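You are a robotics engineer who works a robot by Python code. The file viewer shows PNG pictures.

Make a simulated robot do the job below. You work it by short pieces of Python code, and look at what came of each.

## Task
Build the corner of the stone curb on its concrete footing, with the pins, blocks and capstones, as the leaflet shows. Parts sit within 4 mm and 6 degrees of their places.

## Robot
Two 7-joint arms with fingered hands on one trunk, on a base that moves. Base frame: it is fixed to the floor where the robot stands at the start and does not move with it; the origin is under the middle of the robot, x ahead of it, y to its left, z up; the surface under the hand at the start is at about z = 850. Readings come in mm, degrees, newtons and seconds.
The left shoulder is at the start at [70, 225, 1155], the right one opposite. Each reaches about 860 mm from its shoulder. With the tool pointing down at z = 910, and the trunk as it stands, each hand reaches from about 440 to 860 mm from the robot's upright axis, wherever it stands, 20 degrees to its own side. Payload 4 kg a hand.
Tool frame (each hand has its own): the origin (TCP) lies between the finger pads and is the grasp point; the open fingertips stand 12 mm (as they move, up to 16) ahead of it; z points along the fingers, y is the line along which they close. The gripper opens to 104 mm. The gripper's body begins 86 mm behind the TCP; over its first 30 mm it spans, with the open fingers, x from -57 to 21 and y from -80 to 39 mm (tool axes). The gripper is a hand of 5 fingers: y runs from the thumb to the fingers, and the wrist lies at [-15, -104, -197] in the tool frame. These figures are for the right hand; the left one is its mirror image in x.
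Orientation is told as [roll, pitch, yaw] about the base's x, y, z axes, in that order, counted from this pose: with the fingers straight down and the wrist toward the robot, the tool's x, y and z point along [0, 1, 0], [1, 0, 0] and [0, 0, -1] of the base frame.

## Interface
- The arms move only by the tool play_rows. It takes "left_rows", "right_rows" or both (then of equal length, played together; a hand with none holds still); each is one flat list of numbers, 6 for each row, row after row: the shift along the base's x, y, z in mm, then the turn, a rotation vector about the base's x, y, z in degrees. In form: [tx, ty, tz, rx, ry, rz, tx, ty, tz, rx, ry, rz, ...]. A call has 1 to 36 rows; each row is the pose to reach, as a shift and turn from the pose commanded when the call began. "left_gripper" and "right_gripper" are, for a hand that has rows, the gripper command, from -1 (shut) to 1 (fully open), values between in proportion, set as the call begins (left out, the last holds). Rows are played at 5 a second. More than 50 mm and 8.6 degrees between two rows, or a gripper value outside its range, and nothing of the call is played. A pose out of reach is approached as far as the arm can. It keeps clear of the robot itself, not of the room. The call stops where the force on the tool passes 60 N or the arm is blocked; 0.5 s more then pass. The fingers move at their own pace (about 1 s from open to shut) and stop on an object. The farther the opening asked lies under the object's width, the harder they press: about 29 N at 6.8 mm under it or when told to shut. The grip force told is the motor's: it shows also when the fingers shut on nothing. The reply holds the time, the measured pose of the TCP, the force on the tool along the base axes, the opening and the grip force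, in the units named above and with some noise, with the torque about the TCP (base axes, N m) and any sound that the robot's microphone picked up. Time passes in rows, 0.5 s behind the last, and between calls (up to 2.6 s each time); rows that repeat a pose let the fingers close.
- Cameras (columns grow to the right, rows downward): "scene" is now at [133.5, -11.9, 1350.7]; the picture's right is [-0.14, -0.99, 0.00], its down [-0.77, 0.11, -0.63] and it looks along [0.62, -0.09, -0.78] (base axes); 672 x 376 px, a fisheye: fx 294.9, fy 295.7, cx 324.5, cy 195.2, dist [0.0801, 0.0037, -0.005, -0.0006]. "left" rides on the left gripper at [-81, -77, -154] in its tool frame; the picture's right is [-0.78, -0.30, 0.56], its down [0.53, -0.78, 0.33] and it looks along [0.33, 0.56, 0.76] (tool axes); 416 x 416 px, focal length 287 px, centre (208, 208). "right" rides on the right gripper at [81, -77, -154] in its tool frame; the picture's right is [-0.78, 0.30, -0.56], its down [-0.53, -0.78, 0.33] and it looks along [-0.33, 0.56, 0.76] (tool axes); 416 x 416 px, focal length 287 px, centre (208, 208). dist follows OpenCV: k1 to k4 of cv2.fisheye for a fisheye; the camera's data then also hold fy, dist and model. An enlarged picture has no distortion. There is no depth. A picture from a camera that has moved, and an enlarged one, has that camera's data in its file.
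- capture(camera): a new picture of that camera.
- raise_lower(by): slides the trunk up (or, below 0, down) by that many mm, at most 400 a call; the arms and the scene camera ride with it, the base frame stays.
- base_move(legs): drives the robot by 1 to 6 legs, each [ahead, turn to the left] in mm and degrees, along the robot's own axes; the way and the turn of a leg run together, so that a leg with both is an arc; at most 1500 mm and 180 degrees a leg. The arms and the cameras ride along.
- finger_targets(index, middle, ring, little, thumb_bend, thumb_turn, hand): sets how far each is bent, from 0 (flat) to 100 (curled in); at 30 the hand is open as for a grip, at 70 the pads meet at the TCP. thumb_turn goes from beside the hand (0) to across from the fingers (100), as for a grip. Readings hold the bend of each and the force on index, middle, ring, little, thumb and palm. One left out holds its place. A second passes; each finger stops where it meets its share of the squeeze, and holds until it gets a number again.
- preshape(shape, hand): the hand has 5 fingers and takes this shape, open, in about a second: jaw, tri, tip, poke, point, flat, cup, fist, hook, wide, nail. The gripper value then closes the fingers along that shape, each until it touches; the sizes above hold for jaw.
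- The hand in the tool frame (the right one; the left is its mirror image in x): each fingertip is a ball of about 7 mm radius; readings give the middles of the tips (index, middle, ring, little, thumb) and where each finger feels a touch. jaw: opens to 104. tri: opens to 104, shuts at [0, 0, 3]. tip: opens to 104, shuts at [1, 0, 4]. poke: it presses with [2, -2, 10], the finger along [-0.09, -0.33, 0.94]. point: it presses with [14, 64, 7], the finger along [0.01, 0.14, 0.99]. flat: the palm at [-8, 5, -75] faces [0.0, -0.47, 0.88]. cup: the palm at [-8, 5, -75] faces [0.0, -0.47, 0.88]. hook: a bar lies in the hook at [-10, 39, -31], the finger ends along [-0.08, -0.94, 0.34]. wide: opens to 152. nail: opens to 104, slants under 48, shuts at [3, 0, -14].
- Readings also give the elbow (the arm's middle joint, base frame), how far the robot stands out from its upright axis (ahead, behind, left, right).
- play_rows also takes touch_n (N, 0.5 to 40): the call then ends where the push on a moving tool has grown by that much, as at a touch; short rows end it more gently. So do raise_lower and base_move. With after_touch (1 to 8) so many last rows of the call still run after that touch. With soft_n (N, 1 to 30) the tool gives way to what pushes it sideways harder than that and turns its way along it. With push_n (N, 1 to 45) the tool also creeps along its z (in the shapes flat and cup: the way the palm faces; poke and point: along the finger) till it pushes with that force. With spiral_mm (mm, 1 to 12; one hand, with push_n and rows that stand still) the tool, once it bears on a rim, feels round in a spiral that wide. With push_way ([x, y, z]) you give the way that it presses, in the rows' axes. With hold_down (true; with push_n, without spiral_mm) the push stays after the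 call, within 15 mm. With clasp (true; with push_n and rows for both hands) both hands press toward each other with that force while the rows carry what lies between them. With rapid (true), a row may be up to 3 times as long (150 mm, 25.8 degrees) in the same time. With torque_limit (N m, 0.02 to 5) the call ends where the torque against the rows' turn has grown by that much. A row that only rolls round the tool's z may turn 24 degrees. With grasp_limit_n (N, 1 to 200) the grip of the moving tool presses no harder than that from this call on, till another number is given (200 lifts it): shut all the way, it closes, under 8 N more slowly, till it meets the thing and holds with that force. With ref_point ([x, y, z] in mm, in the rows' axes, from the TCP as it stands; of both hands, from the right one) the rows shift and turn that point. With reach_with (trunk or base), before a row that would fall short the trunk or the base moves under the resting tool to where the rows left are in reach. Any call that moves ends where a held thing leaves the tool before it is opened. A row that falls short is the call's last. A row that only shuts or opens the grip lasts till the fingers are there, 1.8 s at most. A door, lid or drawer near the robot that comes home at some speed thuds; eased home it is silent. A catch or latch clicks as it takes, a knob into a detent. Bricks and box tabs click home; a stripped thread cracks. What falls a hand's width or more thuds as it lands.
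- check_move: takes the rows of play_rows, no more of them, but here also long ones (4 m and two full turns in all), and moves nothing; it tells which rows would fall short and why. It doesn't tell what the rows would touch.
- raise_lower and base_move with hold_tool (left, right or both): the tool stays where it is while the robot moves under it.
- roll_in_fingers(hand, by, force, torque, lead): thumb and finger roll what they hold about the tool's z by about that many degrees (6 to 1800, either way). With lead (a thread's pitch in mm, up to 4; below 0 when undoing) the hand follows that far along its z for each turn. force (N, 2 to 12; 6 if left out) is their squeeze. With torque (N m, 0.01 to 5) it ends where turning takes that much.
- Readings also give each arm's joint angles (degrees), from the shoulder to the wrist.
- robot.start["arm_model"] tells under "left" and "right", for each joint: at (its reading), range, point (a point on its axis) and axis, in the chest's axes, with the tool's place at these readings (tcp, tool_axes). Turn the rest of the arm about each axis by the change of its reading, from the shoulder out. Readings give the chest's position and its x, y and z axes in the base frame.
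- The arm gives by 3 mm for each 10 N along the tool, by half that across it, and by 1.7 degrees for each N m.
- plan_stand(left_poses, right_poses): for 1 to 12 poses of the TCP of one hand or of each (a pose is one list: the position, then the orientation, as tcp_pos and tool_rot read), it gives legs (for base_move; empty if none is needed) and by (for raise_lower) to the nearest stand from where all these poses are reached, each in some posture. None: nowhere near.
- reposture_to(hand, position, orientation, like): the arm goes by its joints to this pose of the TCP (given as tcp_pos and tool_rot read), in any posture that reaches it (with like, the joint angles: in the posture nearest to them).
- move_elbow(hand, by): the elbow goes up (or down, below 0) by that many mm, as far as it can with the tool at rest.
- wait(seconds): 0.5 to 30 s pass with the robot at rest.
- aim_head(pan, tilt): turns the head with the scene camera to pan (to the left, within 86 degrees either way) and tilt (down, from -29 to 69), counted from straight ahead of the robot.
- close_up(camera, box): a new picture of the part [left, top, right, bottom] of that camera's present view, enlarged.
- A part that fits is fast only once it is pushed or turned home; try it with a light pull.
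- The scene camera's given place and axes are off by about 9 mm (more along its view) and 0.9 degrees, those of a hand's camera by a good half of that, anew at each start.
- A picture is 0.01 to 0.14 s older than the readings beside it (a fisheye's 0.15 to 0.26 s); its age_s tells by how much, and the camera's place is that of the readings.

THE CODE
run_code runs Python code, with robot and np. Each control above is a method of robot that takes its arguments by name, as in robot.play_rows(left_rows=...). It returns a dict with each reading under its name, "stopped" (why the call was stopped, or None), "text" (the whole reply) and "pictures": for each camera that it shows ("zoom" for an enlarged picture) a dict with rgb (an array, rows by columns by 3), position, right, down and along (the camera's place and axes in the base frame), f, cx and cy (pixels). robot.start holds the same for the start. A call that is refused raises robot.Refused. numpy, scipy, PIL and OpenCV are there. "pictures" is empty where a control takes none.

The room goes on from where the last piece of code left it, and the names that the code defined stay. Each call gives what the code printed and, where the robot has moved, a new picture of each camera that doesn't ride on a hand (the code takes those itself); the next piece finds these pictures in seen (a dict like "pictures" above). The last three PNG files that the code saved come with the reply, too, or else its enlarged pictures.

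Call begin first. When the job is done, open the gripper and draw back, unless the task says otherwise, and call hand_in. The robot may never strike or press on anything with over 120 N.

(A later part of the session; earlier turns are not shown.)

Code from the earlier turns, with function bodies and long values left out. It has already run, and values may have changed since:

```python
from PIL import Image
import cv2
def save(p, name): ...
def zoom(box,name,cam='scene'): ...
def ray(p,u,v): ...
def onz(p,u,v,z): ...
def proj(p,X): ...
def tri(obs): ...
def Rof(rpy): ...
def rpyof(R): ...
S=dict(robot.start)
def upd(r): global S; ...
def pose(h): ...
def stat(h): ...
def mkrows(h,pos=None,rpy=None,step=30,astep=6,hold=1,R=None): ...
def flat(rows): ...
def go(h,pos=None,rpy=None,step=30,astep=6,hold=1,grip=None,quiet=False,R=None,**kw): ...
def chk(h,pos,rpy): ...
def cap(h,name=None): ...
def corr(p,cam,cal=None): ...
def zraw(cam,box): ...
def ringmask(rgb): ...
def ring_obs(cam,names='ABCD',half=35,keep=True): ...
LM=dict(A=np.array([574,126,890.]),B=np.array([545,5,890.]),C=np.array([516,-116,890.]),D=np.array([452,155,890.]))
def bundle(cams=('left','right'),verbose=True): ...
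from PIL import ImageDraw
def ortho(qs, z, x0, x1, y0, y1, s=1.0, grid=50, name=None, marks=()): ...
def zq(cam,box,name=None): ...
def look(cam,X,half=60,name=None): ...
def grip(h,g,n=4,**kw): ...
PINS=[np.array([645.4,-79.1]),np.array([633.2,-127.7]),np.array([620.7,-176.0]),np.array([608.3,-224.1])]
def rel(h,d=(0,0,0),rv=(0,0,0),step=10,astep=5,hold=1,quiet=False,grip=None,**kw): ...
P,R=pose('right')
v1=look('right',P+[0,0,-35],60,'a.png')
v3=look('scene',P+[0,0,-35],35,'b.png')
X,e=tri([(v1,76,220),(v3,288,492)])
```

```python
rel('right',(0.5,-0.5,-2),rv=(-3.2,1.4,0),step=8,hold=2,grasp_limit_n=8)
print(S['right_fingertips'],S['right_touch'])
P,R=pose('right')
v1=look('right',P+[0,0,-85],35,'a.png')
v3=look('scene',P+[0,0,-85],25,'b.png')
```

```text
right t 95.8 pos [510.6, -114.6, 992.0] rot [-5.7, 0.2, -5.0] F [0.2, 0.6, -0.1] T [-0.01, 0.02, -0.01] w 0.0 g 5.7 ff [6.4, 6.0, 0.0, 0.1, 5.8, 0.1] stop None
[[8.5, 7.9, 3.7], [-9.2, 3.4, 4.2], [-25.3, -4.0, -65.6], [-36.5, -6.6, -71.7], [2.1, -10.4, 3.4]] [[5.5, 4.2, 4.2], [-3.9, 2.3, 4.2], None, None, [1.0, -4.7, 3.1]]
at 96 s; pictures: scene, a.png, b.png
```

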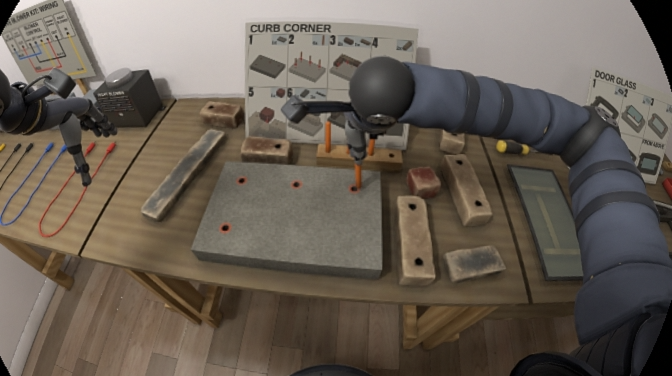

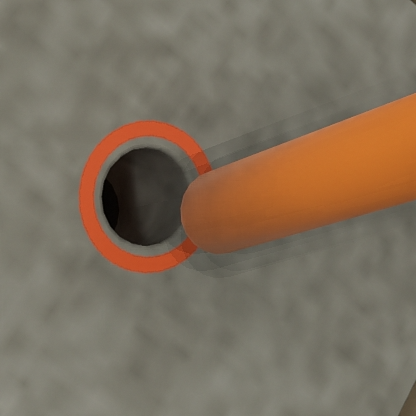

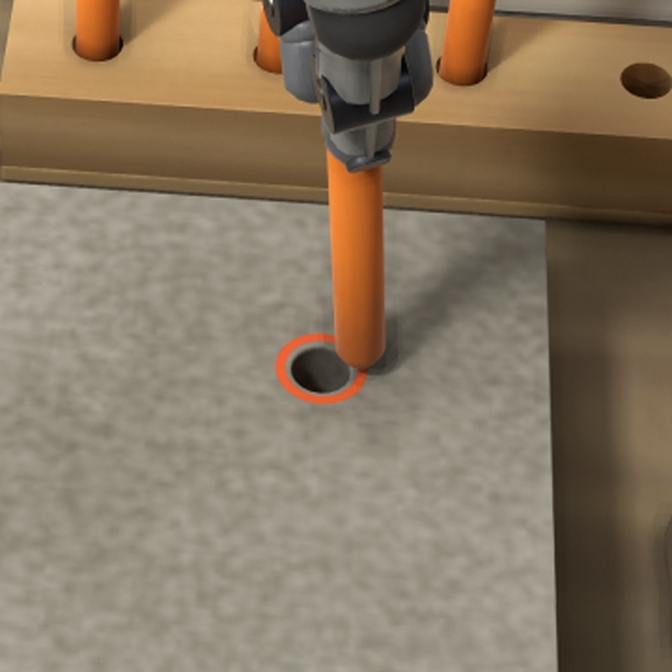

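```python
X,e=tri([(v1,218,211),(v3,360,346)]); print(X,e, R.T@(X-P))
rel('right',(0.3,0.5,1),rv=(5.0,-0.3,0),step=8,astep=2.5,hold=2)
print(S['right_fingertips'],S['right_touch'])
P,R=pose('right')
v1=look('right',P+[0,0,-85],35,'a.png')
v3=look('scene',P+[0,0,-85],25,'b.png')
```

```text
[ 513.84 -121.76  897.79] [1.0767262191127691, 1.076726219112719] [ 2.54  4.18 94.41]
right t 96.9 pos [510.9, -114.3, 992.4] rot [-0.7, 0.3, -5.1] F [-0.5, 0.0, -1.5] T [-0.02, 0.0, -0.01] w 0.0 g 7.8 ff [6.8, 6.9, 0.0, 0.1, 6.7, 0.1] stop None
[[8.5, 7.9, 3.7], [-9.2, 3.4, 4.2], [-25.3, -4.0, -65.6], [-36.5, -6.6, -71.7], [0.6, -10.9, 2.7]] [[6.9, 5.1, 3.8], [-3.9, 1.8, 3.2], None, None, [0.5, -5.4, 2.8]]
at 97 s; pictures: scene, a.png, b.png
```

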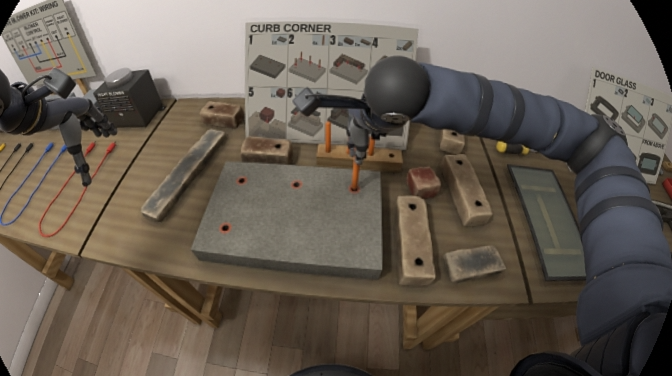

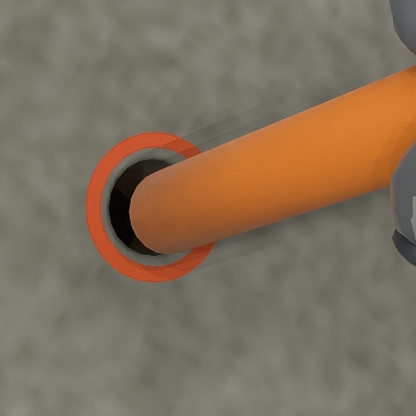

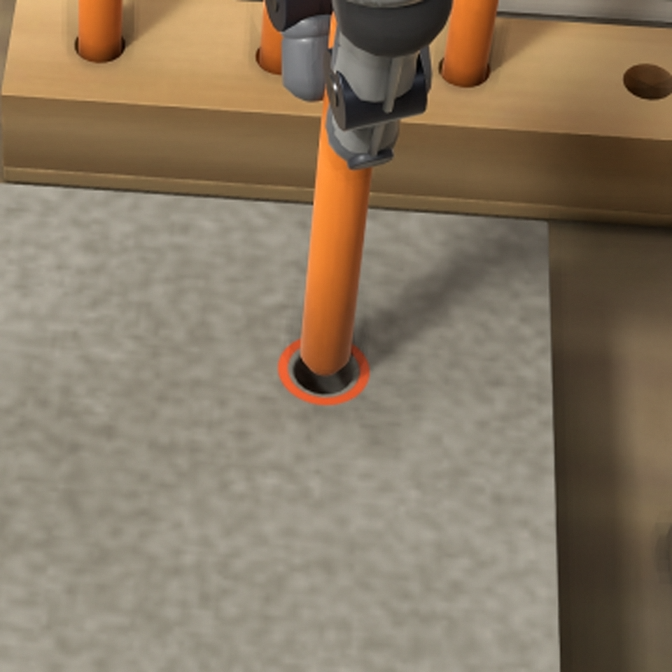

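```python
r=rel('right',(0,0,-45),step=3,hold=0,touch_n=4)
P,R=pose('right')
v1=look('right',P+[0,0,-35],60,'a.png')
v3=look('scene',P+[0,0,-35],35,'b.png')
```

```text
right t 99.9 pos [511.4, -114.0, 962.0] rot [-0.7, 0.3, -5.2] F [0.7, -0.3, 0.7] T [0.0, -0.03, 0.01] w 0.0 g 8.0 ff [7.5, 7.4, 0.0, 0.0, 7.1, 0.1] stop stopped in row 13 (right hand): the force on the tool changed by as much as was asked; the commanded pose now lies on the row's line, as far along as the tool got
at 100 s; pictures: scene, a.png, b.png
```

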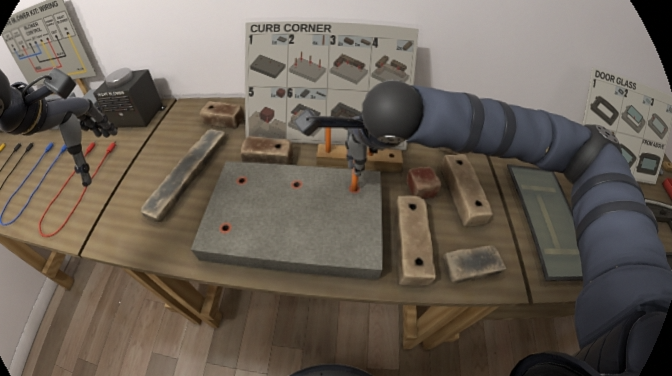

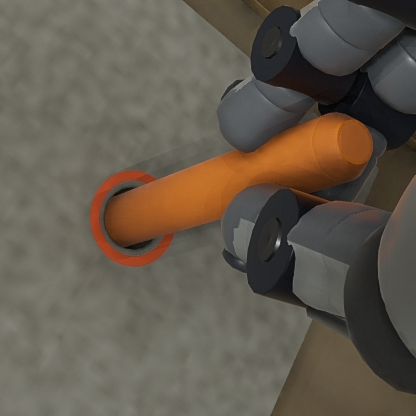

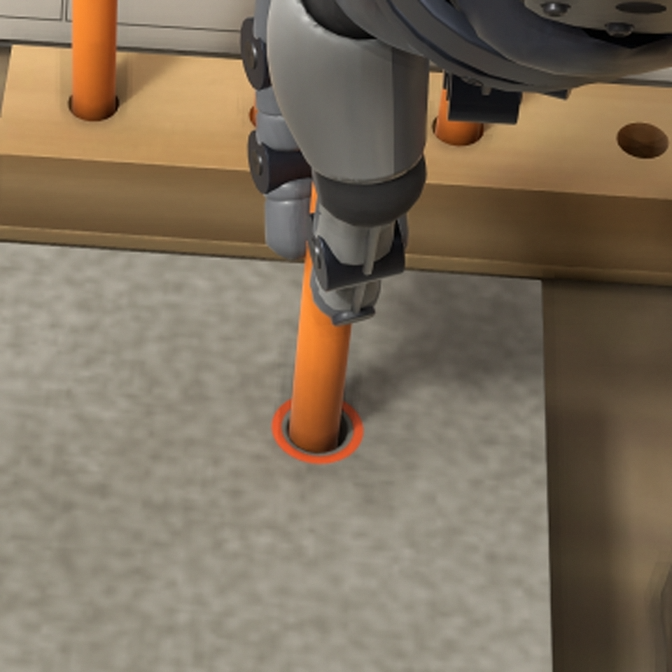

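```python
grip('right',-0.3,n=4); stat('right')
rel('right',(0,0,55),step=12)
v1=look('right',[*LM['C'][:2],940],60,'c.png')
def pick_pin(i,yaw=-5):
    go('right',[*PINS[i],1015],[0,0,yaw],hold=1,quiet=True)
    go('right',[*PINS[i],975],[0,0,yaw],hold=2,step=15,quiet=True)
    r=go('right',[*PINS[i],948],[0,0,yaw],hold=1,step=8,touch_n=4)
    assert not r['stopped']
    r=grip('right',-1,n=7,grasp_limit_n=7); stat('right'); print(r['right_fingertips'])
    rel('right',(0,0,40),step=6,hold=0)
    rel('right',(0,0,50),step=15)
pick_pin(2)
go('right',[*LM['B'][:2],1035],[0,0,-5],hold=0,step=20)
go('right',[*LM['B'][:2],996],[0,0,-5],hold=3,step=10)
P,R=pose('right')
v1=look('right',P+[0,0,-85],35,'a.png')
v3=look('scene',P+[0,0,-85],25,'b.png')
```

```text
right t 101.9 pos [511.5, -114.1, 961.5] rot [-0.7, 0.4, -5.2] F [-0.6, -0.6, 0.1] T [-0.02, 0.01, 0.02] w 37.5 g 0.1 ff [0.0, 0.1, 0.0, 0.0, 0.0, 0.0] stop None
right t 103.3 pos [511.1, -114.5, 1016.5] rot [-0.7, 0.4, -5.2] F [-1.0, 0.4, 0.8] T [0.01, 0.02, -0.01] w 37.5 g 0.0 ff [0.1, 0.1, 0.0, 0.0, 0.1, 0.0] stop None
right t 107.5 pos [620.7, -176.6, 947.9] rot [-0.3, 0.1, -5.1] F [-1.1, 1.2, -0.1] T [0.01, 0.0, 0.01] w 37.5 g 0.0 ff [0.0, 0.0, 0.0, 0.1, 0.1, 0.0] stop None
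right t 110.4 pos [620.9, -176.5, 947.7] rot [-0.3, 0.1, -5.1] F [-0.1, -0.1, -0.5] T [0.04, -0.01, -0.01] w 2.4 g 4.9 ff [2.2, 3.4, 0.1, 0.1, 4.7, 0.0] stop None
[[8.5, 5.6, 3.7], [-8.9, 6.2, 4.4], [-25.4, -6.2, -64.0], [-36.2, -7.2, -69.5], [0.5, -13.4, 3.5]]
right t 112.3 pos [620.9, -175.1, 988.9] rot [-0.3, 0.1, -5.1] F [0.4, -0.1, 0.3] T [0.02, 0.01, -0.02] w 2.4 g 4.9 ff [2.0, 3.3, 0.0, 0.1, 4.7, 0.0] stop None
right t 113.4 pos [619.4, -176.1, 1036.9] rot [-0.3, 0.1, -5.1] F [0.5, -0.2, -0.6] T [-0.04, -0.03, -0.02] w 2.4 g 5.2 ff [2.1, 3.3, 0.0, 0.0, 4.7, 0.1] stop None
right t 115.9 pos [542.4, 3.9, 1035.7] rot [-0.4, 0.0, -5.1] F [-0.6, -0.1, 0.2] T [-0.02, -0.01, -0.01] w 2.4 g 5.3 ff [2.2, 3.4, 0.0, 0.0, 4.6, 0.0] stop None
right t 117.4 pos [538.9, 2.8, 995.6] rot [0.2, 0.0, -5.0] F [-0.2, 0.3, -0.3] T [0.03, -0.01, 0.02] w 2.4 g 5.3 ff [2.2, 3.4, 0.0, 0.0, 4.7, 0.0] stop None
at 117 s; pictures: scene, c.png, a.png, b.png
```

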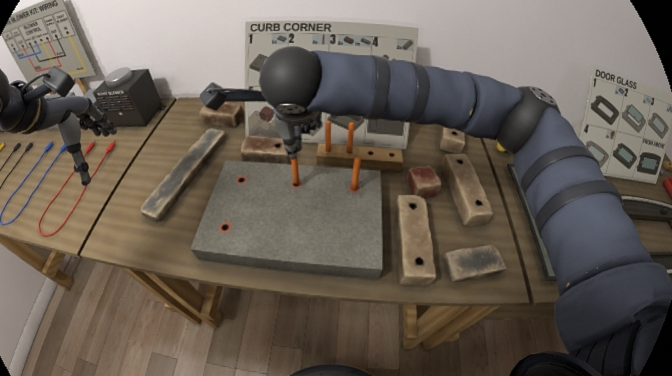

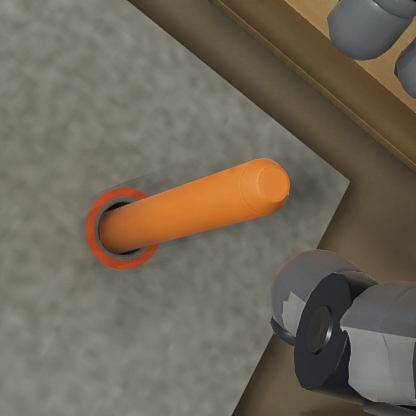

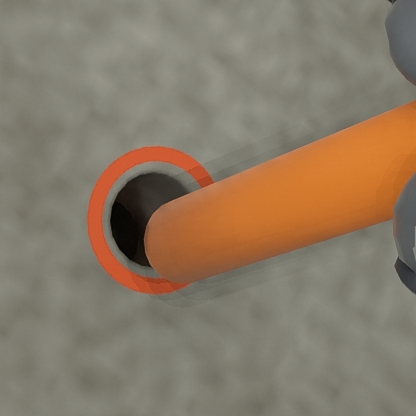

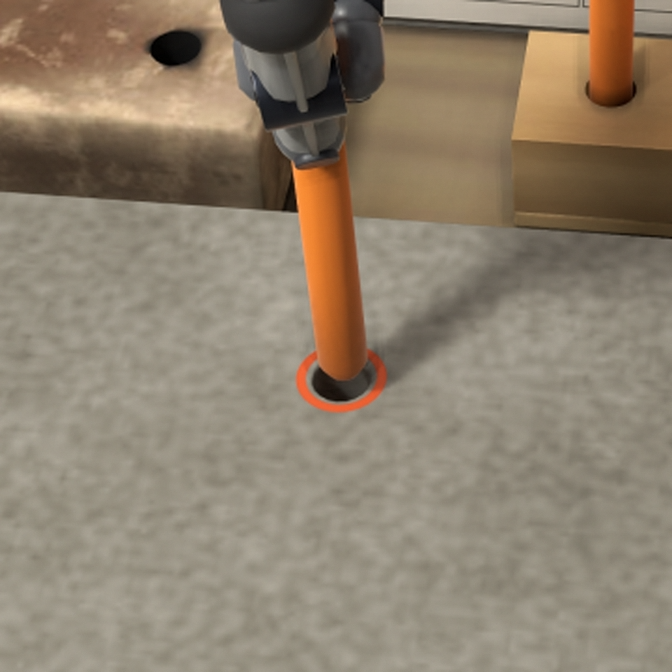

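```python
def shifted(q,uv,Xtrue):
    o,d=ray(q,*uv); e=Xtrue-o; e=e-d*(e@d); q=dict(q); q['position']=q['position']+e; return q
def tipoff(n,h1,t1,h3,t3):
    a=shifted(v1,h1,LM[n]); b=shifted(v3,h3,LM[n])
    X,e=tri([(a,*t1),(b,*t3)]); print('tip-hole',X-LM[n],e); return X-LM[n]
d=tipoff('B',(160,220),(183,241),(341,378),(342,357))
rel('right',(-d[0],-d[1],-3),hold=2)
P,R=pose('right')
v1=look('right',P+[0,0,-85],35,'a.png')
v3=look('scene',P+[0,0,-85],25,'b.png')
```

```text
tip-hole [-4.58 -0.48 12.39] [0.4579709774062528, 0.4579709774062218]
right t 118.1 pos [542.8, 2.4, 992.9] rot [0.2, 0.1, -5.0] F [-0.3, 0.1, -0.3] T [0.0, 0.0, 0.0] w 2.4 g 4.8 ff [2.2, 3.4, 0.0, 0.0, 4.6, 0.0] stop None
at 118 s; pictures: scene, a.png, b.png
```

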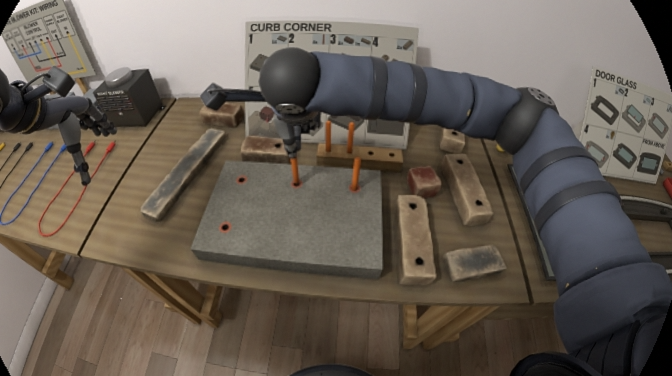

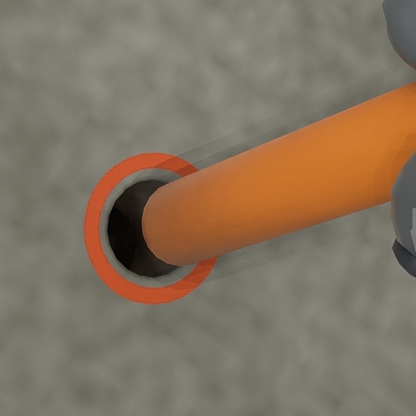

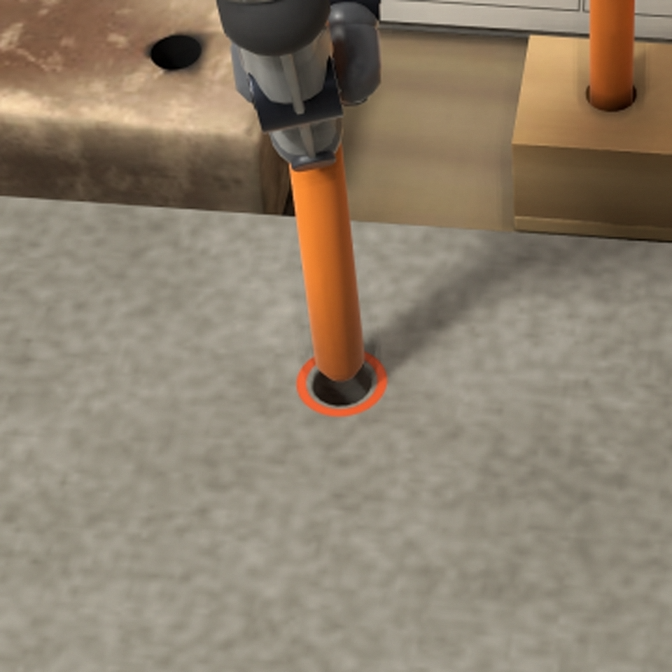

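```python
def insert_pin():
    r=rel('right',(0,0,-42),step=3,hold=0,touch_n=3.5)
    z=S['right_tcp_pos'][2]
    assert z<965,z
    grip('right',-0.3,n=4); stat('right')
    rel('right',(0,0,60),step=12)
insert_pin()
pick_pin(1)
go('right',[*LM['A'][:2],1035],[0,0,15],hold=0,step=20)
go('right',[LM['A'][0]+1.5,LM['A'][1],995],[0,0,15],hold=3,step=10)
P,R=pose('right')
v1=look('right',P+[0,0,-85],35,'a.png')
v3=look('scene',P+[0,0,-85],25,'b.png')
```

```text
right t 121.1 pos [544.3, 2.5, 962.6] rot [0.2, 0.0, -5.0] F [1.1, -0.7, -0.4] T [-0.01, 0.02, 0.02] w 3.2 g 6.3 ff [4.1, 6.0, 0.1, 0.0, 6.2, 0.0] stop stopped in row 13 (right hand): the force on the tool changed by as much as was asked; the commanded pose now lies on the row's line, as far along as the tool got
right t 123.1 pos [544.4, 2.6, 962.2] rot [0.2, 0.0, -5.0] F [0.4, -0.2, -0.5] T [-0.02, 0.04, -0.01] w 35.9 g 0.1 ff [0.0, 0.0, 0.1, 0.1, 0.0, 0.0] stop None
right t 124.5 pos [543.9, 3.3, 1022.0] rot [0.2, 0.0, -4.9] F [0.5, 0.1, 0.0] T [-0.03, -0.03, 0.02] w 35.9 g 0.0 ff [0.1, 0.0, 0.0, 0.0, 0.0, 0.0] stop None
right t 128.8 pos [632.4, -128.0, 948.4] rot [-0.2, 0.1, -4.9] F [-0.3, -0.3, 1.0] T [0.02, 0.01, -0.02] w 35.9 g 0.1 ff [0.1, 0.1, 0.1, 0.0, 0.0, 0.0] stop None
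right t 131.5 pos [632.4, -128.0, 948.6] rot [-0.2, 0.1, -4.9] F [-0.1, -0.7, -0.1] T [0.02, -0.02, -0.01] w 1.3 g 5.1 ff [2.6, 3.4, 0.0, 0.0, 5.3, 0.0] stop None
[[9.6, 4.9, 3.8], [-8.6, 5.6, 4.2], [-25.5, -6.3, -64.2], [-36.6, -5.9, -69.1], [0.2, -12.5, 3.2]]
right t 133.2 pos [634.1, -127.1, 987.7] rot [-0.2, 0.1, -4.9] F [0.5, 0.9, -0.2] T [0.02, 0.03, 0.0] w 1.2 g 4.7 ff [2.5, 3.4, 0.0, 0.1, 5.4, 0.1] stop None
right t 134.5 pos [633.1, -127.8, 1037.3] rot [-0.2, 0.1, -5.0] F [0.5, -0.1, 0.2] T [0.01, 0.02, -0.01] w 1.2 g 4.6 ff [2.4, 3.5, 0.1, 0.0, 5.1, 0.1] stop None
right t 137.6 pos [568.0, 120.5, 1037.3] rot [0.2, -0.3, 14.7] F [-0.2, -0.6, -0.1] T [0.02, 0.0, 0.01] w 1.2 g 5.4 ff [2.6, 3.4, 0.0, 0.0, 5.3, 0.0] stop None
right t 139.6 pos [571.7, 118.0, 993.1] rot [0.1, -0.4, 15.2] F [-0.2, -0.5, -0.7] T [0.03, -0.01, 0.03] w 1.3 g 5.0 ff [2.6, 3.5, 0.0, 0.0, 5.2, 0.0] stop None
at 140 s; pictures: scene, a.png, b.png
```

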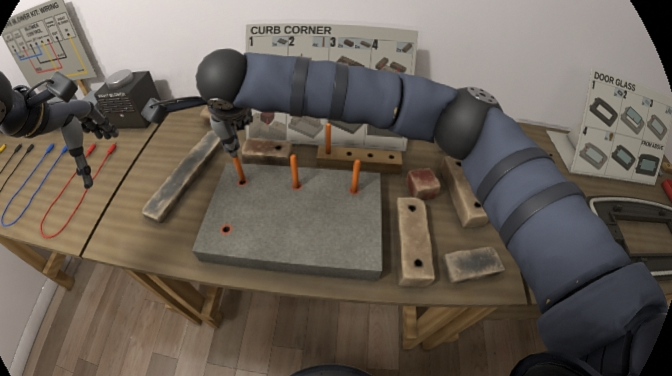

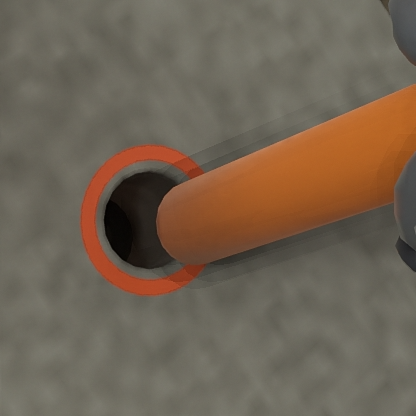

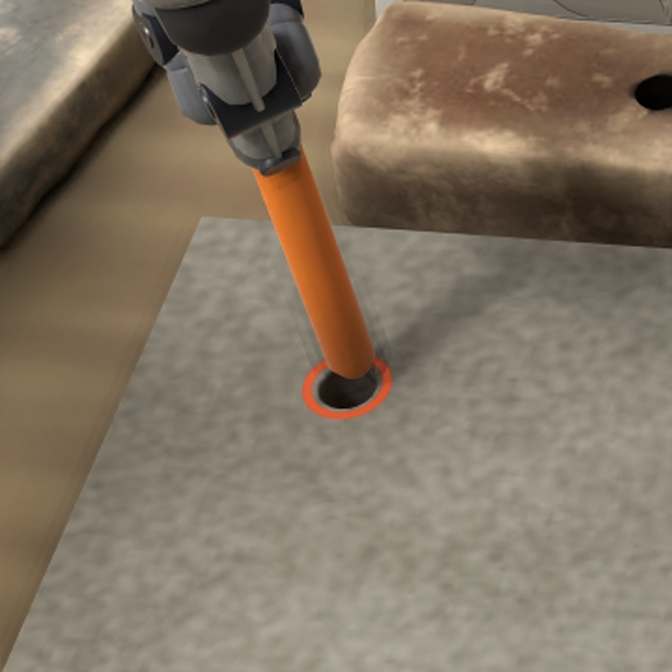

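```python
d=tipoff('A',(152,219),(195,222),(347,388),(350,357))
rel('right',(-d[0],-d[1],-1),hold=2)
P,R=pose('right')
v1=look('right',P+[0,0,-85],35,'a.png')
v3=look('scene',P+[0,0,-85],25,'b.png')
```

```text
tip-hole [ 0.22 -2.96 10.62] [0.19046364061987223, 0.19046364061984938]
right t 140.3 pos [570.3, 122.0, 992.7] rot [0.2, -0.3, 15.3] F [0.2, 0.1, -0.1] T [0.01, 0.03, 0.03] w 2.5 g 4.9 ff [3.1, 3.6, 0.0, 0.0, 5.6, 0.1] stop None
at 140 s; pictures: scene, a.png, b.png
```

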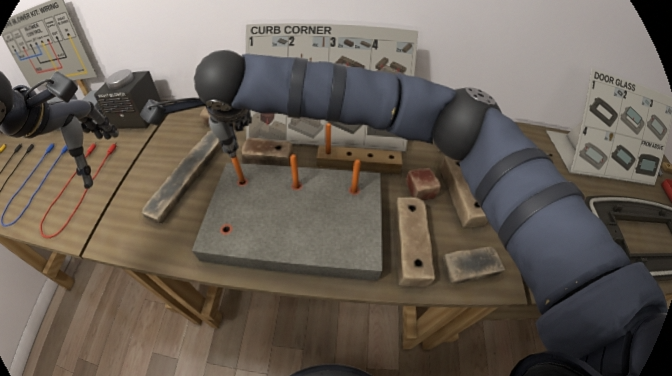

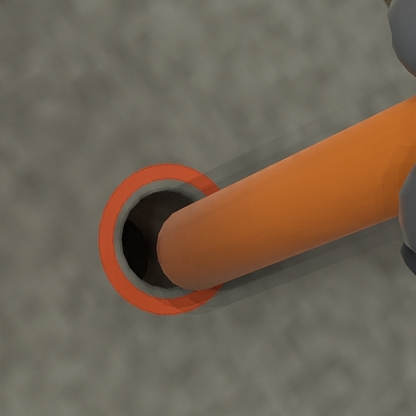

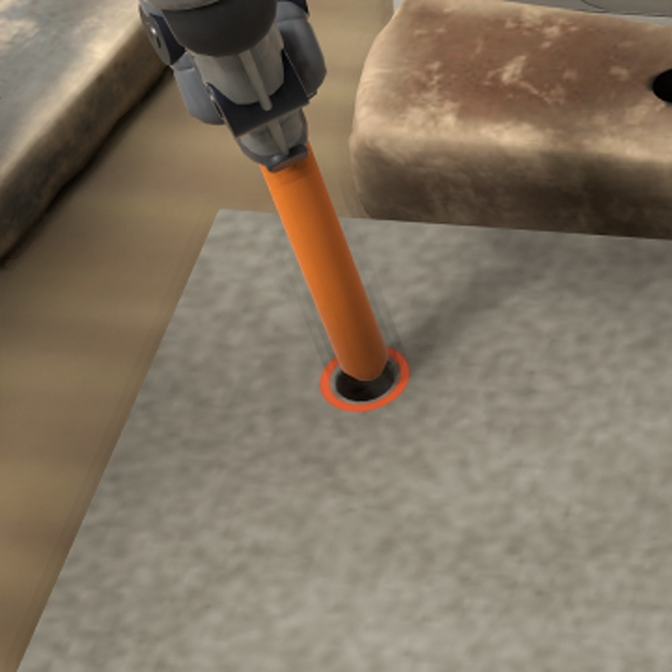

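```python
d=tipoff('A',(170,239),(195,247),(364,379),(361,358))
rel('right',(-d[0]*0.8,-d[1]*0.8,-2),hold=1)
insert_pin()
pick_pin(0)
go('right',[560,0,1090],[0,0,10],hold=0,step=25,quiet=True)
go('right',[*LM['D'][:2],1080],[0,0,25],hold=0,step=20)
go('right',[LM['D'][0]+1.5,LM['D'][1]+1,995],[0,0,25],hold=3,step=12)
P,R=pose('right')
v1=look('right',P+[0,0,-85],35,'a.png')
v3=look('scene',P+[0,0,-85],25,'b.png')
```

```text
tip-hole [-1.78 -1.38  9.51] [0.10970704075321712, 0.10970704075305002]
right t 141.0 pos [571.7, 123.0, 990.7] rot [0.2, -0.3, 15.3] F [0.6, -0.7, 0.9] T [0.02, 0.02, 0.03] w 2.5 g 4.8 ff [3.1, 3.7, 0.0, 0.0, 5.6, 0.1] stop None
right t 144.0 pos [572.3, 122.8, 962.4] rot [0.2, -0.3, 15.3] F [0.7, -0.1, 1.5] T [-0.02, -0.01, 0.01] w 1.5 g 6.8 ff [5.2, 6.6, 0.1, 0.0, 7.4, 0.0] stop stopped in row 12 (right hand): the force on the tool changed by as much as was asked; the commanded pose now lies on the row's line, as far along as the tool got
right t 145.9 pos [572.5, 122.8, 961.9] rot [0.2, -0.3, 15.3] F [-1.0, 0.4, 1.6] T [0.03, 0.04, -0.04] w 37.8 g 0.0 ff [0.0, 0.1, 0.1, 0.0, 0.1, 0.0] stop None
right t 147.4 pos [572.3, 123.7, 1022.1] rot [0.0, 0.1, 15.2] F [-0.2, -0.1, -0.2] T [-0.01, 0.01, -0.02] w 37.8 g 0.0 ff [0.0, 0.1, 0.0, 0.0, 0.0, 0.0] stop None
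right t 152.2 pos [646.3, -78.5, 948.6] rot [0.0, 0.0, -5.4] F [0.5, 1.0, 0.3] T [0.0, -0.01, -0.04] w 37.8 g 0.1 ff [0.0, 0.0, 0.1, 0.0, 0.1, 0.0] stop None
right t 155.2 pos [646.3, -78.4, 948.8] rot [0.0, 0.0, -5.4] F [0.3, -0.2, 0.4] T [0.0, -0.04, 0.01] w 3.0 g 4.8 ff [2.5, 3.2, 0.0, 0.0, 5.0, 0.0] stop None
[[8.0, 9.0, 4.2], [-8.4, 8.7, 4.2], [-25.4, -6.5, -62.1], [-35.6, -7.1, -68.9], [0.2, -9.7, 3.2]]
right t 157.0 pos [644.0, -77.7, 988.1] rot [-0.1, 0.0, -5.4] F [0.1, 1.0, -0.8] T [0.02, -0.03, -0.01] w 2.9 g 4.6 ff [2.2, 3.3, 0.0, 0.1, 4.9, 0.0] stop None
right t 158.5 pos [645.9, -78.9, 1037.1] rot [0.0, 0.1, -5.4] F [0.0, 0.6, 0.1] T [0.01, 0.02, 0.0] w 2.9 g 4.4 ff [2.3, 3.2, 0.0, 0.0, 4.8, 0.0] stop None
right t 162.7 pos [455.5, 146.9, 1078.9] rot [0.4, -0.1, 25.0] F [-0.8, 0.3, -0.1] T [0.02, -0.01, -0.01] w 5.4 g 4.5 ff [2.3, 2.8, 0.0, 0.0, 4.1, 0.0] stop None
right t 164.7 pos [451.3, 149.8, 996.1] rot [-0.1, -0.1, 25.1] F [-0.1, 0.6, -0.1] T [-0.01, 0.01, 0.05] w 3.4 g 5.3 ff [2.2, 3.5, 0.0, 0.0, 4.4, 0.1] stop None
at 165 s; pictures: scene, a.png, b.png
```

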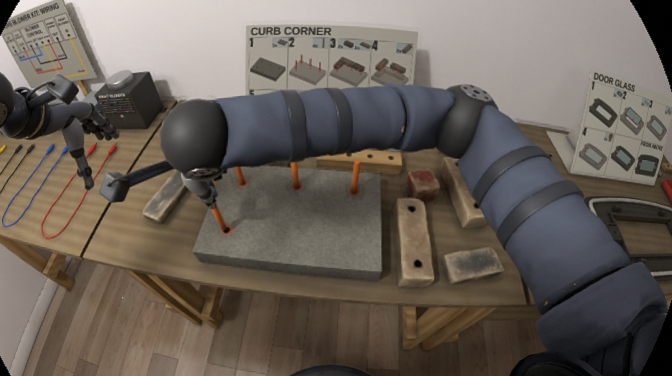

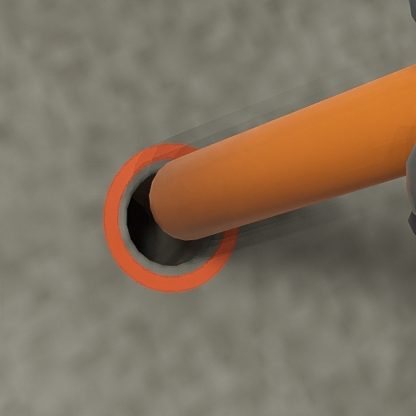

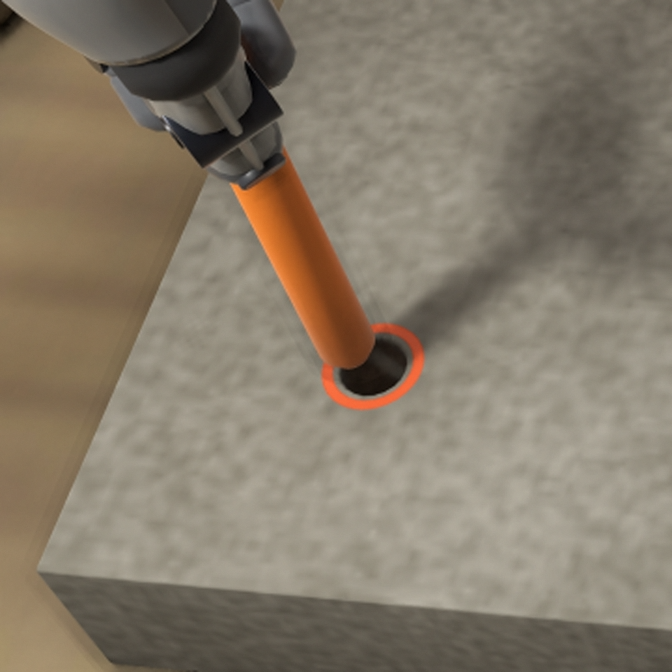

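```python
d=tipoff('D',(171,217),(187,197),(373,366),(346,344))
rel('right',(-d[0],-d[1],-3),hold=2)
P,R=pose('right')
v1=look('right',P+[0,0,-85],35,'a.png')
v3=look('scene',P+[0,0,-85],25,'b.png')
```

```text
tip-hole [-0.85  2.68 11.15] [0.0744283091835696, 0.07442830918361297]
right t 165.4 pos [451.4, 146.7, 992.4] rot [-0.1, 0.0, 25.1] F [0.4, -0.7, -0.5] T [-0.01, 0.01, 0.0] w 3.3 g 4.9 ff [2.2, 3.4, 0.0, 0.0, 4.7, 0.0] stop None
at 165 s; pictures: scene, a.png, b.png
```

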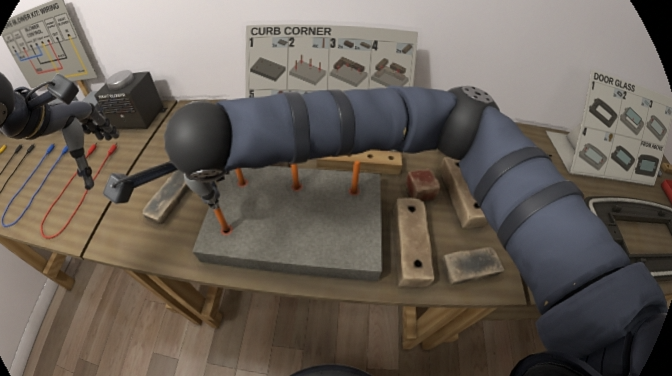

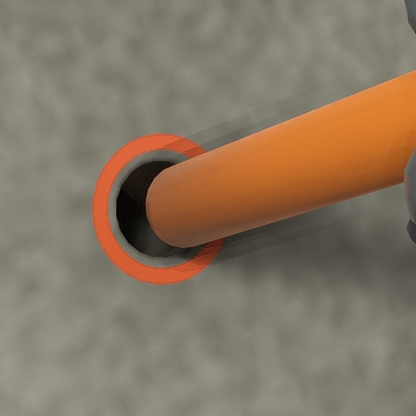

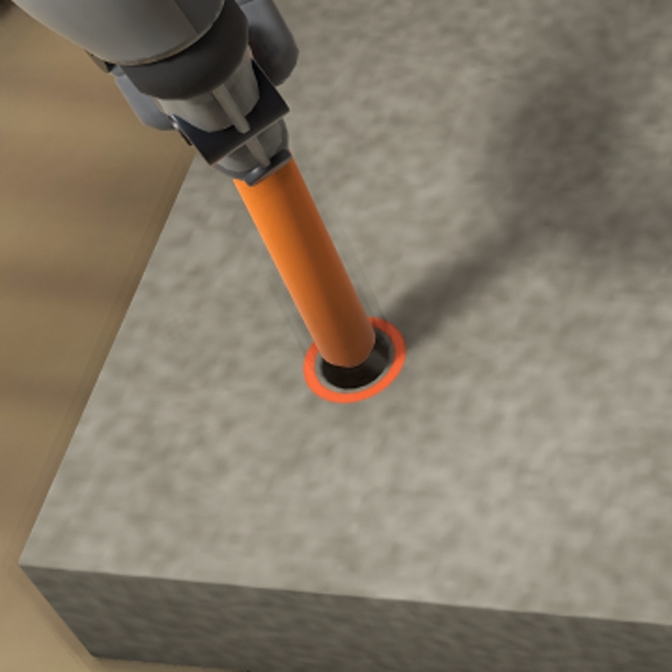

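```python
insert_pin()
rel('right',(0,0,40),step=20,hold=0)
go('right',[430,-300,1070],[0,0,60],hold=3,step=30)
upd(robot.preshape(shape='jaw',hand='right'))
p=cap('right','a.png')
v3=look('scene',[510,10,930],110,'b.png')
```

```text
right t 168.4 pos [452.4, 147.0, 962.4] rot [-0.1, 0.0, 25.1] F [0.3, 0.5, 0.4] T [-0.01, -0.03, 0.02] w 5.1 g 6.2 ff [2.8, 4.3, 0.0, 0.1, 5.6, 0.0] stop stopped in row 12 (right hand): the force on the tool changed by as much as was asked; the commanded pose now lies on the row's line, as far along as the tool got
right t 170.3 pos [452.3, 147.6, 961.4] rot [-0.1, -0.1, 25.1] F [-0.8, -0.1, 0.7] T [0.01, -0.04, 0.01] w 36.6 g 0.1 ff [0.0, 0.0, 0.0, 0.0, 0.1, 0.0] stop None
right t 171.7 pos [453.0, 147.2, 1023.3] rot [-0.1, -0.1, 25.1] F [0.4, -0.1, -0.1] T [0.0, -0.06, 0.0] w 36.6 g 0.0 ff [0.0, 0.0, 0.0, 0.1, 0.0, 0.1] stop None
right t 172.5 pos [452.3, 147.6, 1062.8] rot [0.0, 0.0, 25.1] F [-0.6, 0.2, 0.8] T [0.01, -0.06, 0.0] w 36.7 g 0.0 ff [0.0, 0.0, 0.0, 0.0, 0.0, 0.0] stop None
right t 176.2 pos [431.0, -300.5, 1070.0] rot [0.0, -0.2, 59.7] F [0.3, 0.6, 0.4] T [-0.04, 0.0, 0.0] w 36.7 g 0.1 ff [0.1, 0.0, 0.1, 0.1, 0.1, 0.1] stop None
at 177 s; pictures: scene, a.png, b.png
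```

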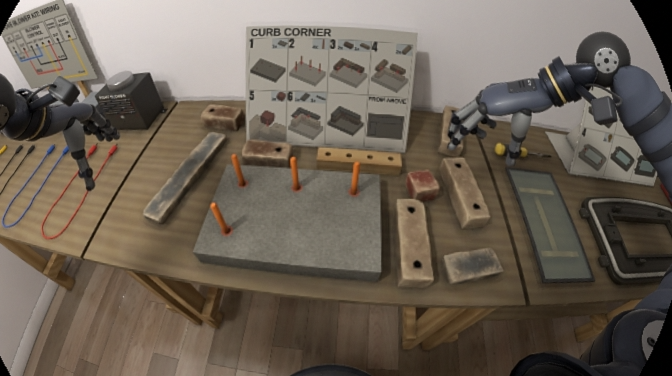

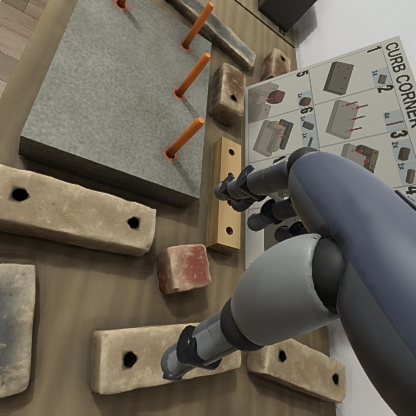

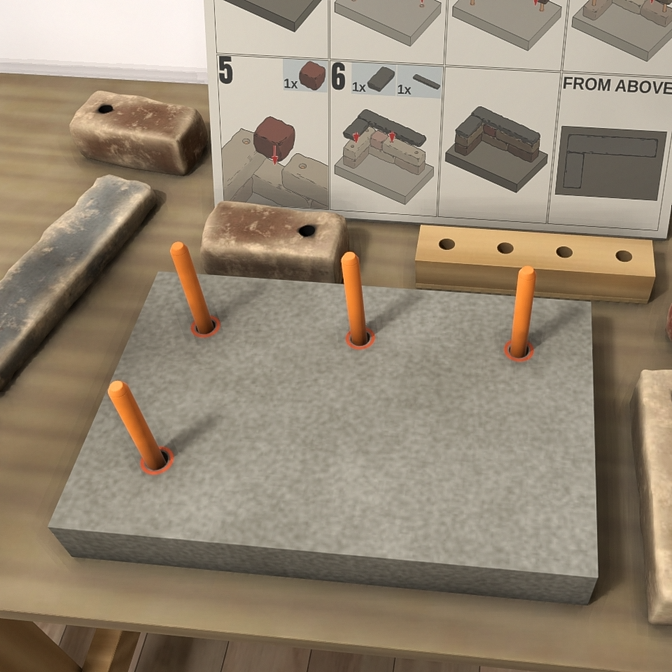

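```python
pl=zq('scene',[360,95,412,147],'a.png')
s1=look('scene',[450,-290,890],75,'b.png')
r1=corr(cap('right'),'right')
h1=look('right',[400,-210,890],90,'c.png')
```

```text
at 177 s; pictures: a.png, b.png, c.png
```

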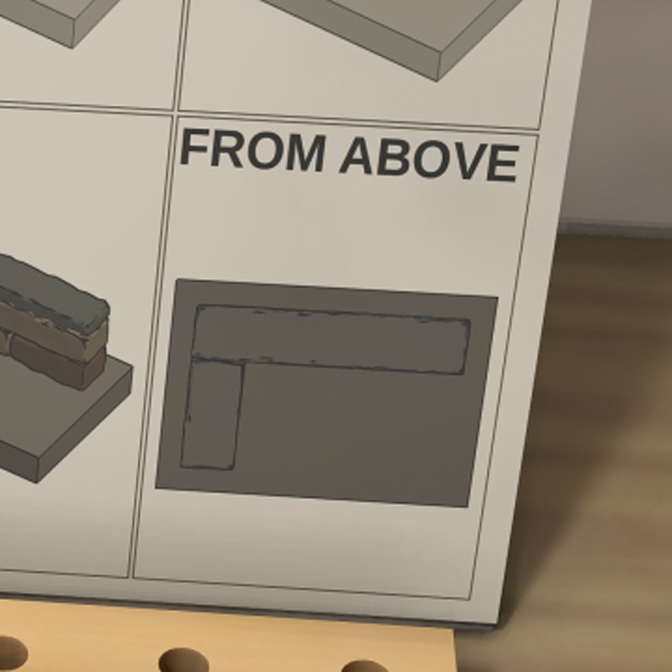

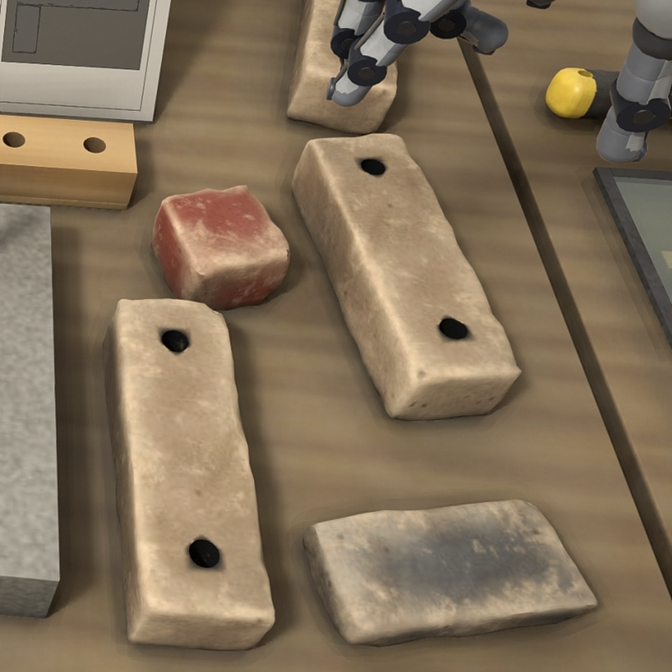

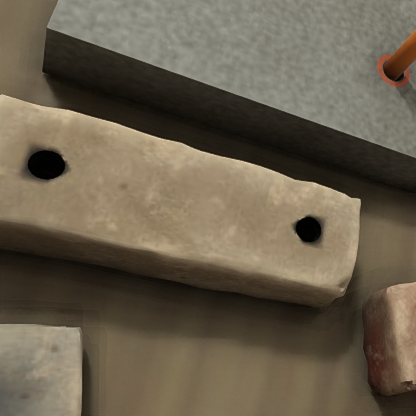

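```python
U=LM['C']-LM['A'];U[2]=0;U/=np.linalg.norm(U); V=np.array([-U[1],U[0],0.])
YAW=np.degrees(np.arctan2(V[1],V[0])); print(U,V,YAW)
def uv_of(X): d=np.array(X)[:2]-LM['A'][:2]; return np.array([d@U[:2],d@V[:2]])
def W(u,v,z): return np.r_[(LM['A']+u*U+v*V)[:2],z]
for n in 'ABCD': print(n,uv_of(LM[n]))
cs=[onz(v3,*c,894.2) for c in [(158,272),(591,302),(598,576),(48,527)]]
print([uv_of(c) for c in cs])
src=np.float32([(176,279),(498,297),(468,507),(155,488)])
cu=np.array([uv_of(c) for c in cs]); u0,u1=cu[[0,3],0].mean(),cu[[1,2],0].mean(); va,vb=cu[[0,1],1].mean(),cu[[2,3],1].mean()
print(u0,u1,va,vb)
s=2.5
dst=np.float32([(0,0),((u1-u0)*s,0),((u1-u0)*s,(va-vb)*s),(0,(va-vb)*s)])+20
H=cv2.getPerspectiveTransform(src,dst)
im=cv2.warpPerspective(pl['rgb'],H,(int((u1-u0)*s)+40,int((va-vb)*s)+40),flags=cv2.INTER_CUBIC)
I=Image.fromarray(np.clip((im.astype(float)-40)*3,0,255).astype(np.uint8));d=ImageDraw.Draw(I)
for u in (-30,0,30,120,240,270): d.line([((u-u0)*s+20,0),((u-u0)*s+20,I.size[1])],fill=(0,255,255))
for v in (30,0,-30,-120,-150): d.line([(0,(va-v)*s+20),(I.size[0],(va-v)*s+20)],fill=(0,255,255))
I.save('a.png')
print(tri([(s1,175,341),(h1,308,229)]),tri([(s1,204,553),(h1,46,164)]))
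print(tri([(s1,453,328),(r1,129.5,359.5)]))
print(tri([(s1,58,579),(h1,48,29)]),tri([(s1,47,616),(h1,44,72)]))
```

```text
[-0.24 -0.97  0.  ] [ 0.97 -0.24  0.  ] -13.814721366586037
A [0. 0.]
B [119.96  -0.17]
C [240.13   0.  ]
D [   0.   -119.96]
[array([-54.54,  52.85]), array([294.21,  54.1 ]), array([ 294.67, -173.64]), array([ -53.96, -175.2 ])]
-54.24826260920382 294.44323532371004 53.47082068437469 -174.42258066272385
(array([ 449.97, -220.3 ,  893.28]), [0.043222449590570235, 0.04322244959059901]) (array([ 332.61, -194.28,  893.9 ]), [0.0787534050634386, 0.07875340506348327])
(array([ 436.48, -369.09,  893.41]), [0.6209591239122654, 0.6209591239124427])
(array([ 330.52, -125.26,  891.84]), [0.2309897566957231, 0.23098975669570623]) (array([ 330.42, -125.99,  849.65]), [0.30242453987065904, 0.3024245398706939])
at 177 s; pictures: a.png
```

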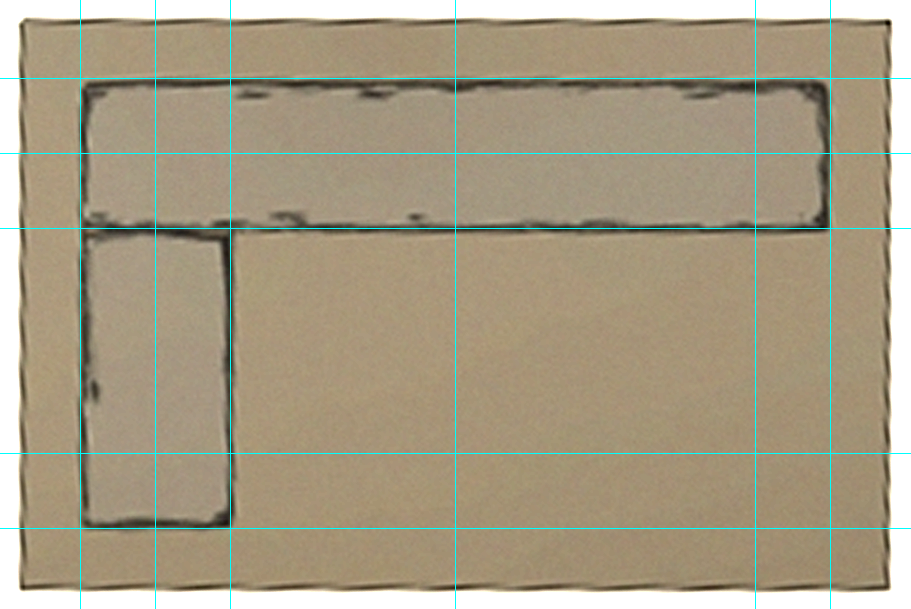

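```python
go('left',[490,290,1050],[0,0,-80],hold=3)
def montage(qs,name,cols=None,size=336,marks=None):
    cols=cols or len(qs); rows=(len(qs)+cols-1)//cols
    M=Image.new('RGB',(cols*size,rows*size))
    for i,q in enumerate(qs):
        im=Image.fromarray(q['rgb']).resize((size,size),Image.LANCZOS)
        if marks is not None:
            d=ImageDraw.Draw(im); k=size/q['rgb'].shape[0]
            for m in marks[i]:
                u,v=proj(q,m)[0]*k; d.line([u-5,v,u+5,v],fill=(0,255,255)); d.line([u,v-5,u,v+5],fill=(0,255,255))
        M.paste(im,((i%cols)*size,(i//cols)*size))
    M.save(name)
PTOP={n:np.r_[LM[n][:2],977.] for n in 'ABCD'}
def pinviews(cams,names='ABCD'):
    out={}
    for c in cams:
        for n in names: out[c,n]=look(c,PTOP[n],12 if c=='scene' else 16)
    montage([out[c,n] for c in cams for n in names],'a.png',cols=len(names),size=250,marks=[[PTOP[n]] for c in cams for n in names])
    return out
pv=pinviews(['left','scene','right'])
p=cap('left','b.png')
```

```text
left t 180.7 pos [489.0, 290.5, 1049.3] rot [0.2, 0.1, -80.0] F [0.6, 0.0, -0.1] T [0.0, -0.02, 0.0] w 103.5 g 0.0 ff [0.0, 0.1, 0.0, 0.0, 0.1, 0.1] stop None
at 187 s; pictures: scene, a.png, b.png
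```

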